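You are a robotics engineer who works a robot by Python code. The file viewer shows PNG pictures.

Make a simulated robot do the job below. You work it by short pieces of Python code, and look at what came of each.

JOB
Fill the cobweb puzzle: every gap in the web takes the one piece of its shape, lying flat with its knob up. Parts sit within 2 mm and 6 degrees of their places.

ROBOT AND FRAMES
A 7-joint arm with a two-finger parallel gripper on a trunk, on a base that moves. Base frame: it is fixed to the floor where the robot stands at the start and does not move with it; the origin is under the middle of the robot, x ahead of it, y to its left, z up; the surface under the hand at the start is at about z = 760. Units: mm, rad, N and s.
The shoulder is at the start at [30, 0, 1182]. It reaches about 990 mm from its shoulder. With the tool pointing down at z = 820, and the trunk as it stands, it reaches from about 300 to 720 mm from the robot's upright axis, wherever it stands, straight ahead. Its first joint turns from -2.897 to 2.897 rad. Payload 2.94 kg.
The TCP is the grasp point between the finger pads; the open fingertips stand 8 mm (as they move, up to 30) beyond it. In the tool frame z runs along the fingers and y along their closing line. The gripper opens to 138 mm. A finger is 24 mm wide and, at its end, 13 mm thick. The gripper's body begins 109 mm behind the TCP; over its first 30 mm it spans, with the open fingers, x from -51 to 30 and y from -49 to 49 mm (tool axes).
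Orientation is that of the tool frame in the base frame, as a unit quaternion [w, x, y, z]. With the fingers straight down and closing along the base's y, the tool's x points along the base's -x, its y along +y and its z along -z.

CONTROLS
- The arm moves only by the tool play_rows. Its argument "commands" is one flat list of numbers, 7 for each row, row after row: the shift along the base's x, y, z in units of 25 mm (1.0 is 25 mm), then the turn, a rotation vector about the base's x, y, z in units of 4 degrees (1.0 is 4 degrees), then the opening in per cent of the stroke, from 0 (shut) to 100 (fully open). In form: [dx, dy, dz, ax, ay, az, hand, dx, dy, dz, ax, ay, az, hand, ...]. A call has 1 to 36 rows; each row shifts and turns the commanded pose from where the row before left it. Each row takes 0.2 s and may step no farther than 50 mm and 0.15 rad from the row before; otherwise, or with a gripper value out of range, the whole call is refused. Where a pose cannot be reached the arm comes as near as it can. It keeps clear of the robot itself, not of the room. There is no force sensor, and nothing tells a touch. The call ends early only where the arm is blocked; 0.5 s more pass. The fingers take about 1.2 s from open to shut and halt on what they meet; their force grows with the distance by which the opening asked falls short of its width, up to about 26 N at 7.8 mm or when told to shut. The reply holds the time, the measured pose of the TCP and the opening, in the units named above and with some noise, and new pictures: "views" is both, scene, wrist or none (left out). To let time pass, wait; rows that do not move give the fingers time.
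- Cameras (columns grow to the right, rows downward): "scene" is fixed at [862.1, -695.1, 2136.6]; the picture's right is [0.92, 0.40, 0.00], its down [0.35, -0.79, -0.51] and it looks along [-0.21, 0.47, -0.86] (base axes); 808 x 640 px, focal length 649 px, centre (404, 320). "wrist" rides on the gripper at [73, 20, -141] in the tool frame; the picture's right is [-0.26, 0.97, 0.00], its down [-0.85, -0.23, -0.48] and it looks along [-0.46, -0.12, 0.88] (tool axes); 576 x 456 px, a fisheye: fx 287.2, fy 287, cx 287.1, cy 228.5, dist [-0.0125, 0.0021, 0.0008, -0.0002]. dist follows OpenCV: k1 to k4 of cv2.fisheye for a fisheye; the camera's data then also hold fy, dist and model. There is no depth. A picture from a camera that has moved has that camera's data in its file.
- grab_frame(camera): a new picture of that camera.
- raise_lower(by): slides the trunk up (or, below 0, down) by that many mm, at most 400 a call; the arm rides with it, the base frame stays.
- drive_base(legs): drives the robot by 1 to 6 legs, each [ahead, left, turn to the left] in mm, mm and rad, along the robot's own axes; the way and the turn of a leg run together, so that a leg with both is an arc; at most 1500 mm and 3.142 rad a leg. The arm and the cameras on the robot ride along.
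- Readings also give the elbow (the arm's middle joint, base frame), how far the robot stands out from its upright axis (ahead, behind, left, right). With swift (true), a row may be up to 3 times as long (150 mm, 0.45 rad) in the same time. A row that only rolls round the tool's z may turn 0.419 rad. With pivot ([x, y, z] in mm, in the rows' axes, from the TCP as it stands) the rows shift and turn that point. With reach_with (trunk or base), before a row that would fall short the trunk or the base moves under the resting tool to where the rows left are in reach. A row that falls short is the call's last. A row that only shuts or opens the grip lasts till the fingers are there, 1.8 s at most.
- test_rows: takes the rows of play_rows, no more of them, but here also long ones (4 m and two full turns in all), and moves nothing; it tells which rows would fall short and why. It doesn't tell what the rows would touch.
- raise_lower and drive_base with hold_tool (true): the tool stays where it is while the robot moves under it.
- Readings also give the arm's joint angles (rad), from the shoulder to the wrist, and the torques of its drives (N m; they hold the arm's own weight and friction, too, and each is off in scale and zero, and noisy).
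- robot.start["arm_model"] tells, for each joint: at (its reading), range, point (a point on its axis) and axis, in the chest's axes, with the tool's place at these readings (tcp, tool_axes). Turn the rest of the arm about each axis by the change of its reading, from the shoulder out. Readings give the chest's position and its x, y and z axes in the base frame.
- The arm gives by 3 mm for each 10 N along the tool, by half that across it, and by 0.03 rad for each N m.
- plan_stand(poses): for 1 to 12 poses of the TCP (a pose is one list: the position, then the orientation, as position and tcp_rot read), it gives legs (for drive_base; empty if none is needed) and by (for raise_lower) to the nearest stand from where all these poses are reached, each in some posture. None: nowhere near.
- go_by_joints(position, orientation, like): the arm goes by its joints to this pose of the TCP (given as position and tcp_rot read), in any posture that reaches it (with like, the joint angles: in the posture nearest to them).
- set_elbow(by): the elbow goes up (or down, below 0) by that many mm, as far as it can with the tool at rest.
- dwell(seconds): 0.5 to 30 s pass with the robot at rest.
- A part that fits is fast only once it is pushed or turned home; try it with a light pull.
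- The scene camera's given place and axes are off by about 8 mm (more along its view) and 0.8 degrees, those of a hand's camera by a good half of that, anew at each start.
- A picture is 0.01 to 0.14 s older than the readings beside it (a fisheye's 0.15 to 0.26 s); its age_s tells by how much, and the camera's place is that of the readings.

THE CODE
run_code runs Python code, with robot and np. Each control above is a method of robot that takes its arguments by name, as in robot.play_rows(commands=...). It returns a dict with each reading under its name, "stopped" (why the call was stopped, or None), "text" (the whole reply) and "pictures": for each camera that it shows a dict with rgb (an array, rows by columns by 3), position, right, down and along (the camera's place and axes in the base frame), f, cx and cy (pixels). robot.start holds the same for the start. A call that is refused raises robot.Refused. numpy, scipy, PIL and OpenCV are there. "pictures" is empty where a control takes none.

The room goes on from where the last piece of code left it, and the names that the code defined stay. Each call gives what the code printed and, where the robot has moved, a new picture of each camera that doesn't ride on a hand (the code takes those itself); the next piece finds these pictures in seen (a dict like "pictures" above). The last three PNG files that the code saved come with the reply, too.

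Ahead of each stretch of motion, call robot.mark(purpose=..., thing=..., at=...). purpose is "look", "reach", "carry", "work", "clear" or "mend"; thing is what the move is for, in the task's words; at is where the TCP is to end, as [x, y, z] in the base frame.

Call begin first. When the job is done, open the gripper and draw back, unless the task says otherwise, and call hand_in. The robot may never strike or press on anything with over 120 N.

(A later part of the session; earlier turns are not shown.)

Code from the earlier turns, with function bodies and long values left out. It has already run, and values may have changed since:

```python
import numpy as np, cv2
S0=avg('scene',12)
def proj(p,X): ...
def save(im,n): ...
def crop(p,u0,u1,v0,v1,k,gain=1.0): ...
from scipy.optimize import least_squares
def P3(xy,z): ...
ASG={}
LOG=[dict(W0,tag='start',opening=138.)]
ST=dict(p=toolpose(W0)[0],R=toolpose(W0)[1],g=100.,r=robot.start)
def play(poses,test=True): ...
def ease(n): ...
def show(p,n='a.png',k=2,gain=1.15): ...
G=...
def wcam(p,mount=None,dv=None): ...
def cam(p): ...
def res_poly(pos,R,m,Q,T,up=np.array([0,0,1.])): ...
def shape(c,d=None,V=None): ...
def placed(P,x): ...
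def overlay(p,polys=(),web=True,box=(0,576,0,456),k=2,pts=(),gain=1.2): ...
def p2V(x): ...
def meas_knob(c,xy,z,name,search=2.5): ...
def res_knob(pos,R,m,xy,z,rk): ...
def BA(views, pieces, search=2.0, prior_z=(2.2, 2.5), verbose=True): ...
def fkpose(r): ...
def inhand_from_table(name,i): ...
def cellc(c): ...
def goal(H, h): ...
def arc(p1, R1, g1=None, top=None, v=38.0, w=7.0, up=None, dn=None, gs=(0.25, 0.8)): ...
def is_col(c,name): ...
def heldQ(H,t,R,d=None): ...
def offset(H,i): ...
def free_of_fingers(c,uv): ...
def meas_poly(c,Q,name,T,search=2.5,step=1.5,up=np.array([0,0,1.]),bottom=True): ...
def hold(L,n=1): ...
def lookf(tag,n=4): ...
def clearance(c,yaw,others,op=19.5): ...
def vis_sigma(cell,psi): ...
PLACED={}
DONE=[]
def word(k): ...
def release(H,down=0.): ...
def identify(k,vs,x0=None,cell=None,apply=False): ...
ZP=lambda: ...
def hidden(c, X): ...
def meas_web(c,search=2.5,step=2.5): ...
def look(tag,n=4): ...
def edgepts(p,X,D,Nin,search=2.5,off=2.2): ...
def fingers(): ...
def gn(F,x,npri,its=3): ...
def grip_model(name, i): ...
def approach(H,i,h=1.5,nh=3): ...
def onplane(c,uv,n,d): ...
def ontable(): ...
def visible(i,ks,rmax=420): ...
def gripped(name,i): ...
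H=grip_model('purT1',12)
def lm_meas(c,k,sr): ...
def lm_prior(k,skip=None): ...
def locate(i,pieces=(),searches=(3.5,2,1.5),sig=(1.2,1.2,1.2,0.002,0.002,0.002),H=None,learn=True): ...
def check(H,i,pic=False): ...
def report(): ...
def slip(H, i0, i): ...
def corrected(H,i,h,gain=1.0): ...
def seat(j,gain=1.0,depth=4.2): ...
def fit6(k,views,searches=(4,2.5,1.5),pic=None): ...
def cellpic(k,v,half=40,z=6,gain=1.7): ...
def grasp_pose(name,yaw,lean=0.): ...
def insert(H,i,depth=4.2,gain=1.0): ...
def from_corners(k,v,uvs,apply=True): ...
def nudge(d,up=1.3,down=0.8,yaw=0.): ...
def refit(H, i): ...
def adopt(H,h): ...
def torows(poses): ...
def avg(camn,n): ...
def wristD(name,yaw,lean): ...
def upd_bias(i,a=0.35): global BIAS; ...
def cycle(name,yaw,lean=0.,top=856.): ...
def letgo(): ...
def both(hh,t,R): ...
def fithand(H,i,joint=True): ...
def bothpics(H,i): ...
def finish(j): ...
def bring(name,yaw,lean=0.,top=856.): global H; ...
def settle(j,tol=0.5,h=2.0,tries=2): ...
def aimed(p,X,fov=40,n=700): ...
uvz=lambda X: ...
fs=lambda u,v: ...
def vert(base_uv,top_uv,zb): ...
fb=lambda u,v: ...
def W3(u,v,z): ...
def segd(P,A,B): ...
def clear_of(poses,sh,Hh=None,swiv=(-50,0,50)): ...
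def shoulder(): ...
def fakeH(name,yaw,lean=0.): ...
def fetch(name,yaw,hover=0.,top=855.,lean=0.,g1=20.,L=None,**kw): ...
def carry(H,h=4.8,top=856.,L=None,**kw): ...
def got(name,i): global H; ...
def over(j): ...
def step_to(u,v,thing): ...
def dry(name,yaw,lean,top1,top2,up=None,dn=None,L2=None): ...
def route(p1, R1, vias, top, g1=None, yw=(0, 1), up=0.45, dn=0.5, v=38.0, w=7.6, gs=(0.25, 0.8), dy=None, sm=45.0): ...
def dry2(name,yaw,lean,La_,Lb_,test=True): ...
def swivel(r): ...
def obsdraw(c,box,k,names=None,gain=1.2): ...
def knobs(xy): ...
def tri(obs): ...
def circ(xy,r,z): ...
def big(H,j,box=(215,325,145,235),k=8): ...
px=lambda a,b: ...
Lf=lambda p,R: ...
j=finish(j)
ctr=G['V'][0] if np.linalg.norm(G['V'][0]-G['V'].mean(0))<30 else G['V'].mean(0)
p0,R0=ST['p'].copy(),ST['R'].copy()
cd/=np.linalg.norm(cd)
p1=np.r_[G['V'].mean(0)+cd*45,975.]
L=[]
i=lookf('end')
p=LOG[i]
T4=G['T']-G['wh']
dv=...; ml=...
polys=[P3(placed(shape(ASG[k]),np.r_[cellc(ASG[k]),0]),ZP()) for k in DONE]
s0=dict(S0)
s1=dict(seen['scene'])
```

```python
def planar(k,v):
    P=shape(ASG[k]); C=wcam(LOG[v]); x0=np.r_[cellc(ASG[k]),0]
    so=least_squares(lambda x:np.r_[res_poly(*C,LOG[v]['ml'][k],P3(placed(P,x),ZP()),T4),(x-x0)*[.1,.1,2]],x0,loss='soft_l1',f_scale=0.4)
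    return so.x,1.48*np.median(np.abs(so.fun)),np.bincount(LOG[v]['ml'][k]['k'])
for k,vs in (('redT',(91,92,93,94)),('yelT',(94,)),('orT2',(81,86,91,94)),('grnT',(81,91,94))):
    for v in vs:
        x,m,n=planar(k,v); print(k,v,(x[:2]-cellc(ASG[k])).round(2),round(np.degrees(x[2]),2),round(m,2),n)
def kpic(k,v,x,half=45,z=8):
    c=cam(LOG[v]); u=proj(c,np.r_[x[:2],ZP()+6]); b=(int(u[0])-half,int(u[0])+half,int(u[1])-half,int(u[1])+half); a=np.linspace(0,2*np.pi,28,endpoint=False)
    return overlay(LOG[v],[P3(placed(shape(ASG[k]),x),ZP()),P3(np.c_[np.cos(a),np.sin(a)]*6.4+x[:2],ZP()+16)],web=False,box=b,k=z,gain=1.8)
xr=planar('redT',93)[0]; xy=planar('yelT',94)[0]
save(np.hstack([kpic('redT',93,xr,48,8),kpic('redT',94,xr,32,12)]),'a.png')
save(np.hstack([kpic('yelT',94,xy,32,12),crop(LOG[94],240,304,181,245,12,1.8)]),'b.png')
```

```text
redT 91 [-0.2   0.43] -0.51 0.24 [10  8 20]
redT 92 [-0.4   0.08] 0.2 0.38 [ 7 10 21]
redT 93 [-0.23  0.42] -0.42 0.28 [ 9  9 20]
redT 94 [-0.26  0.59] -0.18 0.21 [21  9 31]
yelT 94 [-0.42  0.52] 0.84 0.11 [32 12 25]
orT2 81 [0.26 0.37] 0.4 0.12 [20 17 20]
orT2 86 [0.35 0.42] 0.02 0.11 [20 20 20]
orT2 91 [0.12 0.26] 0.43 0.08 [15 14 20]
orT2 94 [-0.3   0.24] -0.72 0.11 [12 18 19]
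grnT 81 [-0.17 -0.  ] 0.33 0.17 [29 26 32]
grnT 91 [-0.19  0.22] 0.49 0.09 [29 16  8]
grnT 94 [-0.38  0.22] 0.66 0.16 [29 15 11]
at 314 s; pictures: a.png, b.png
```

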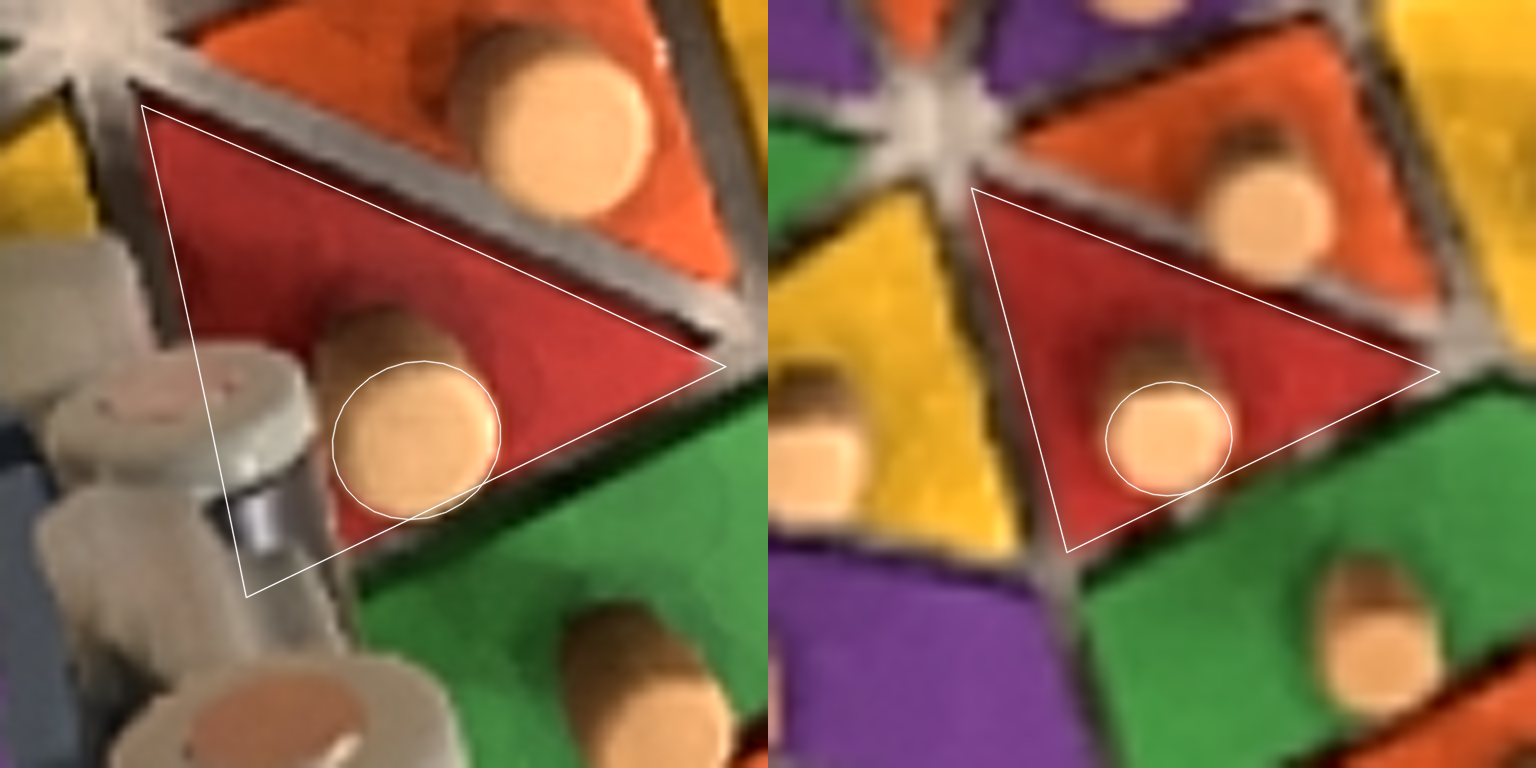

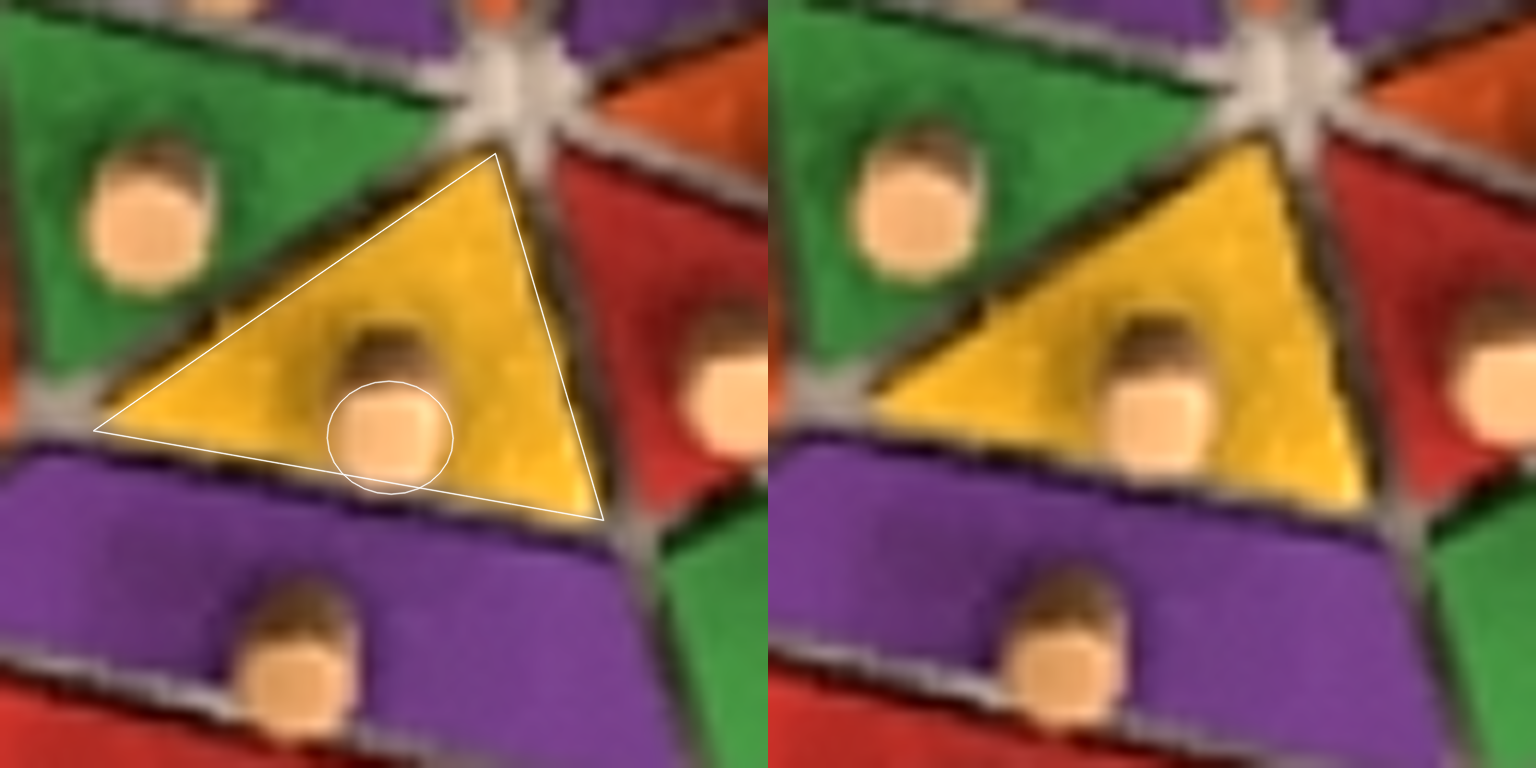

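Request:
hand_in()

```text
Handed in.
```

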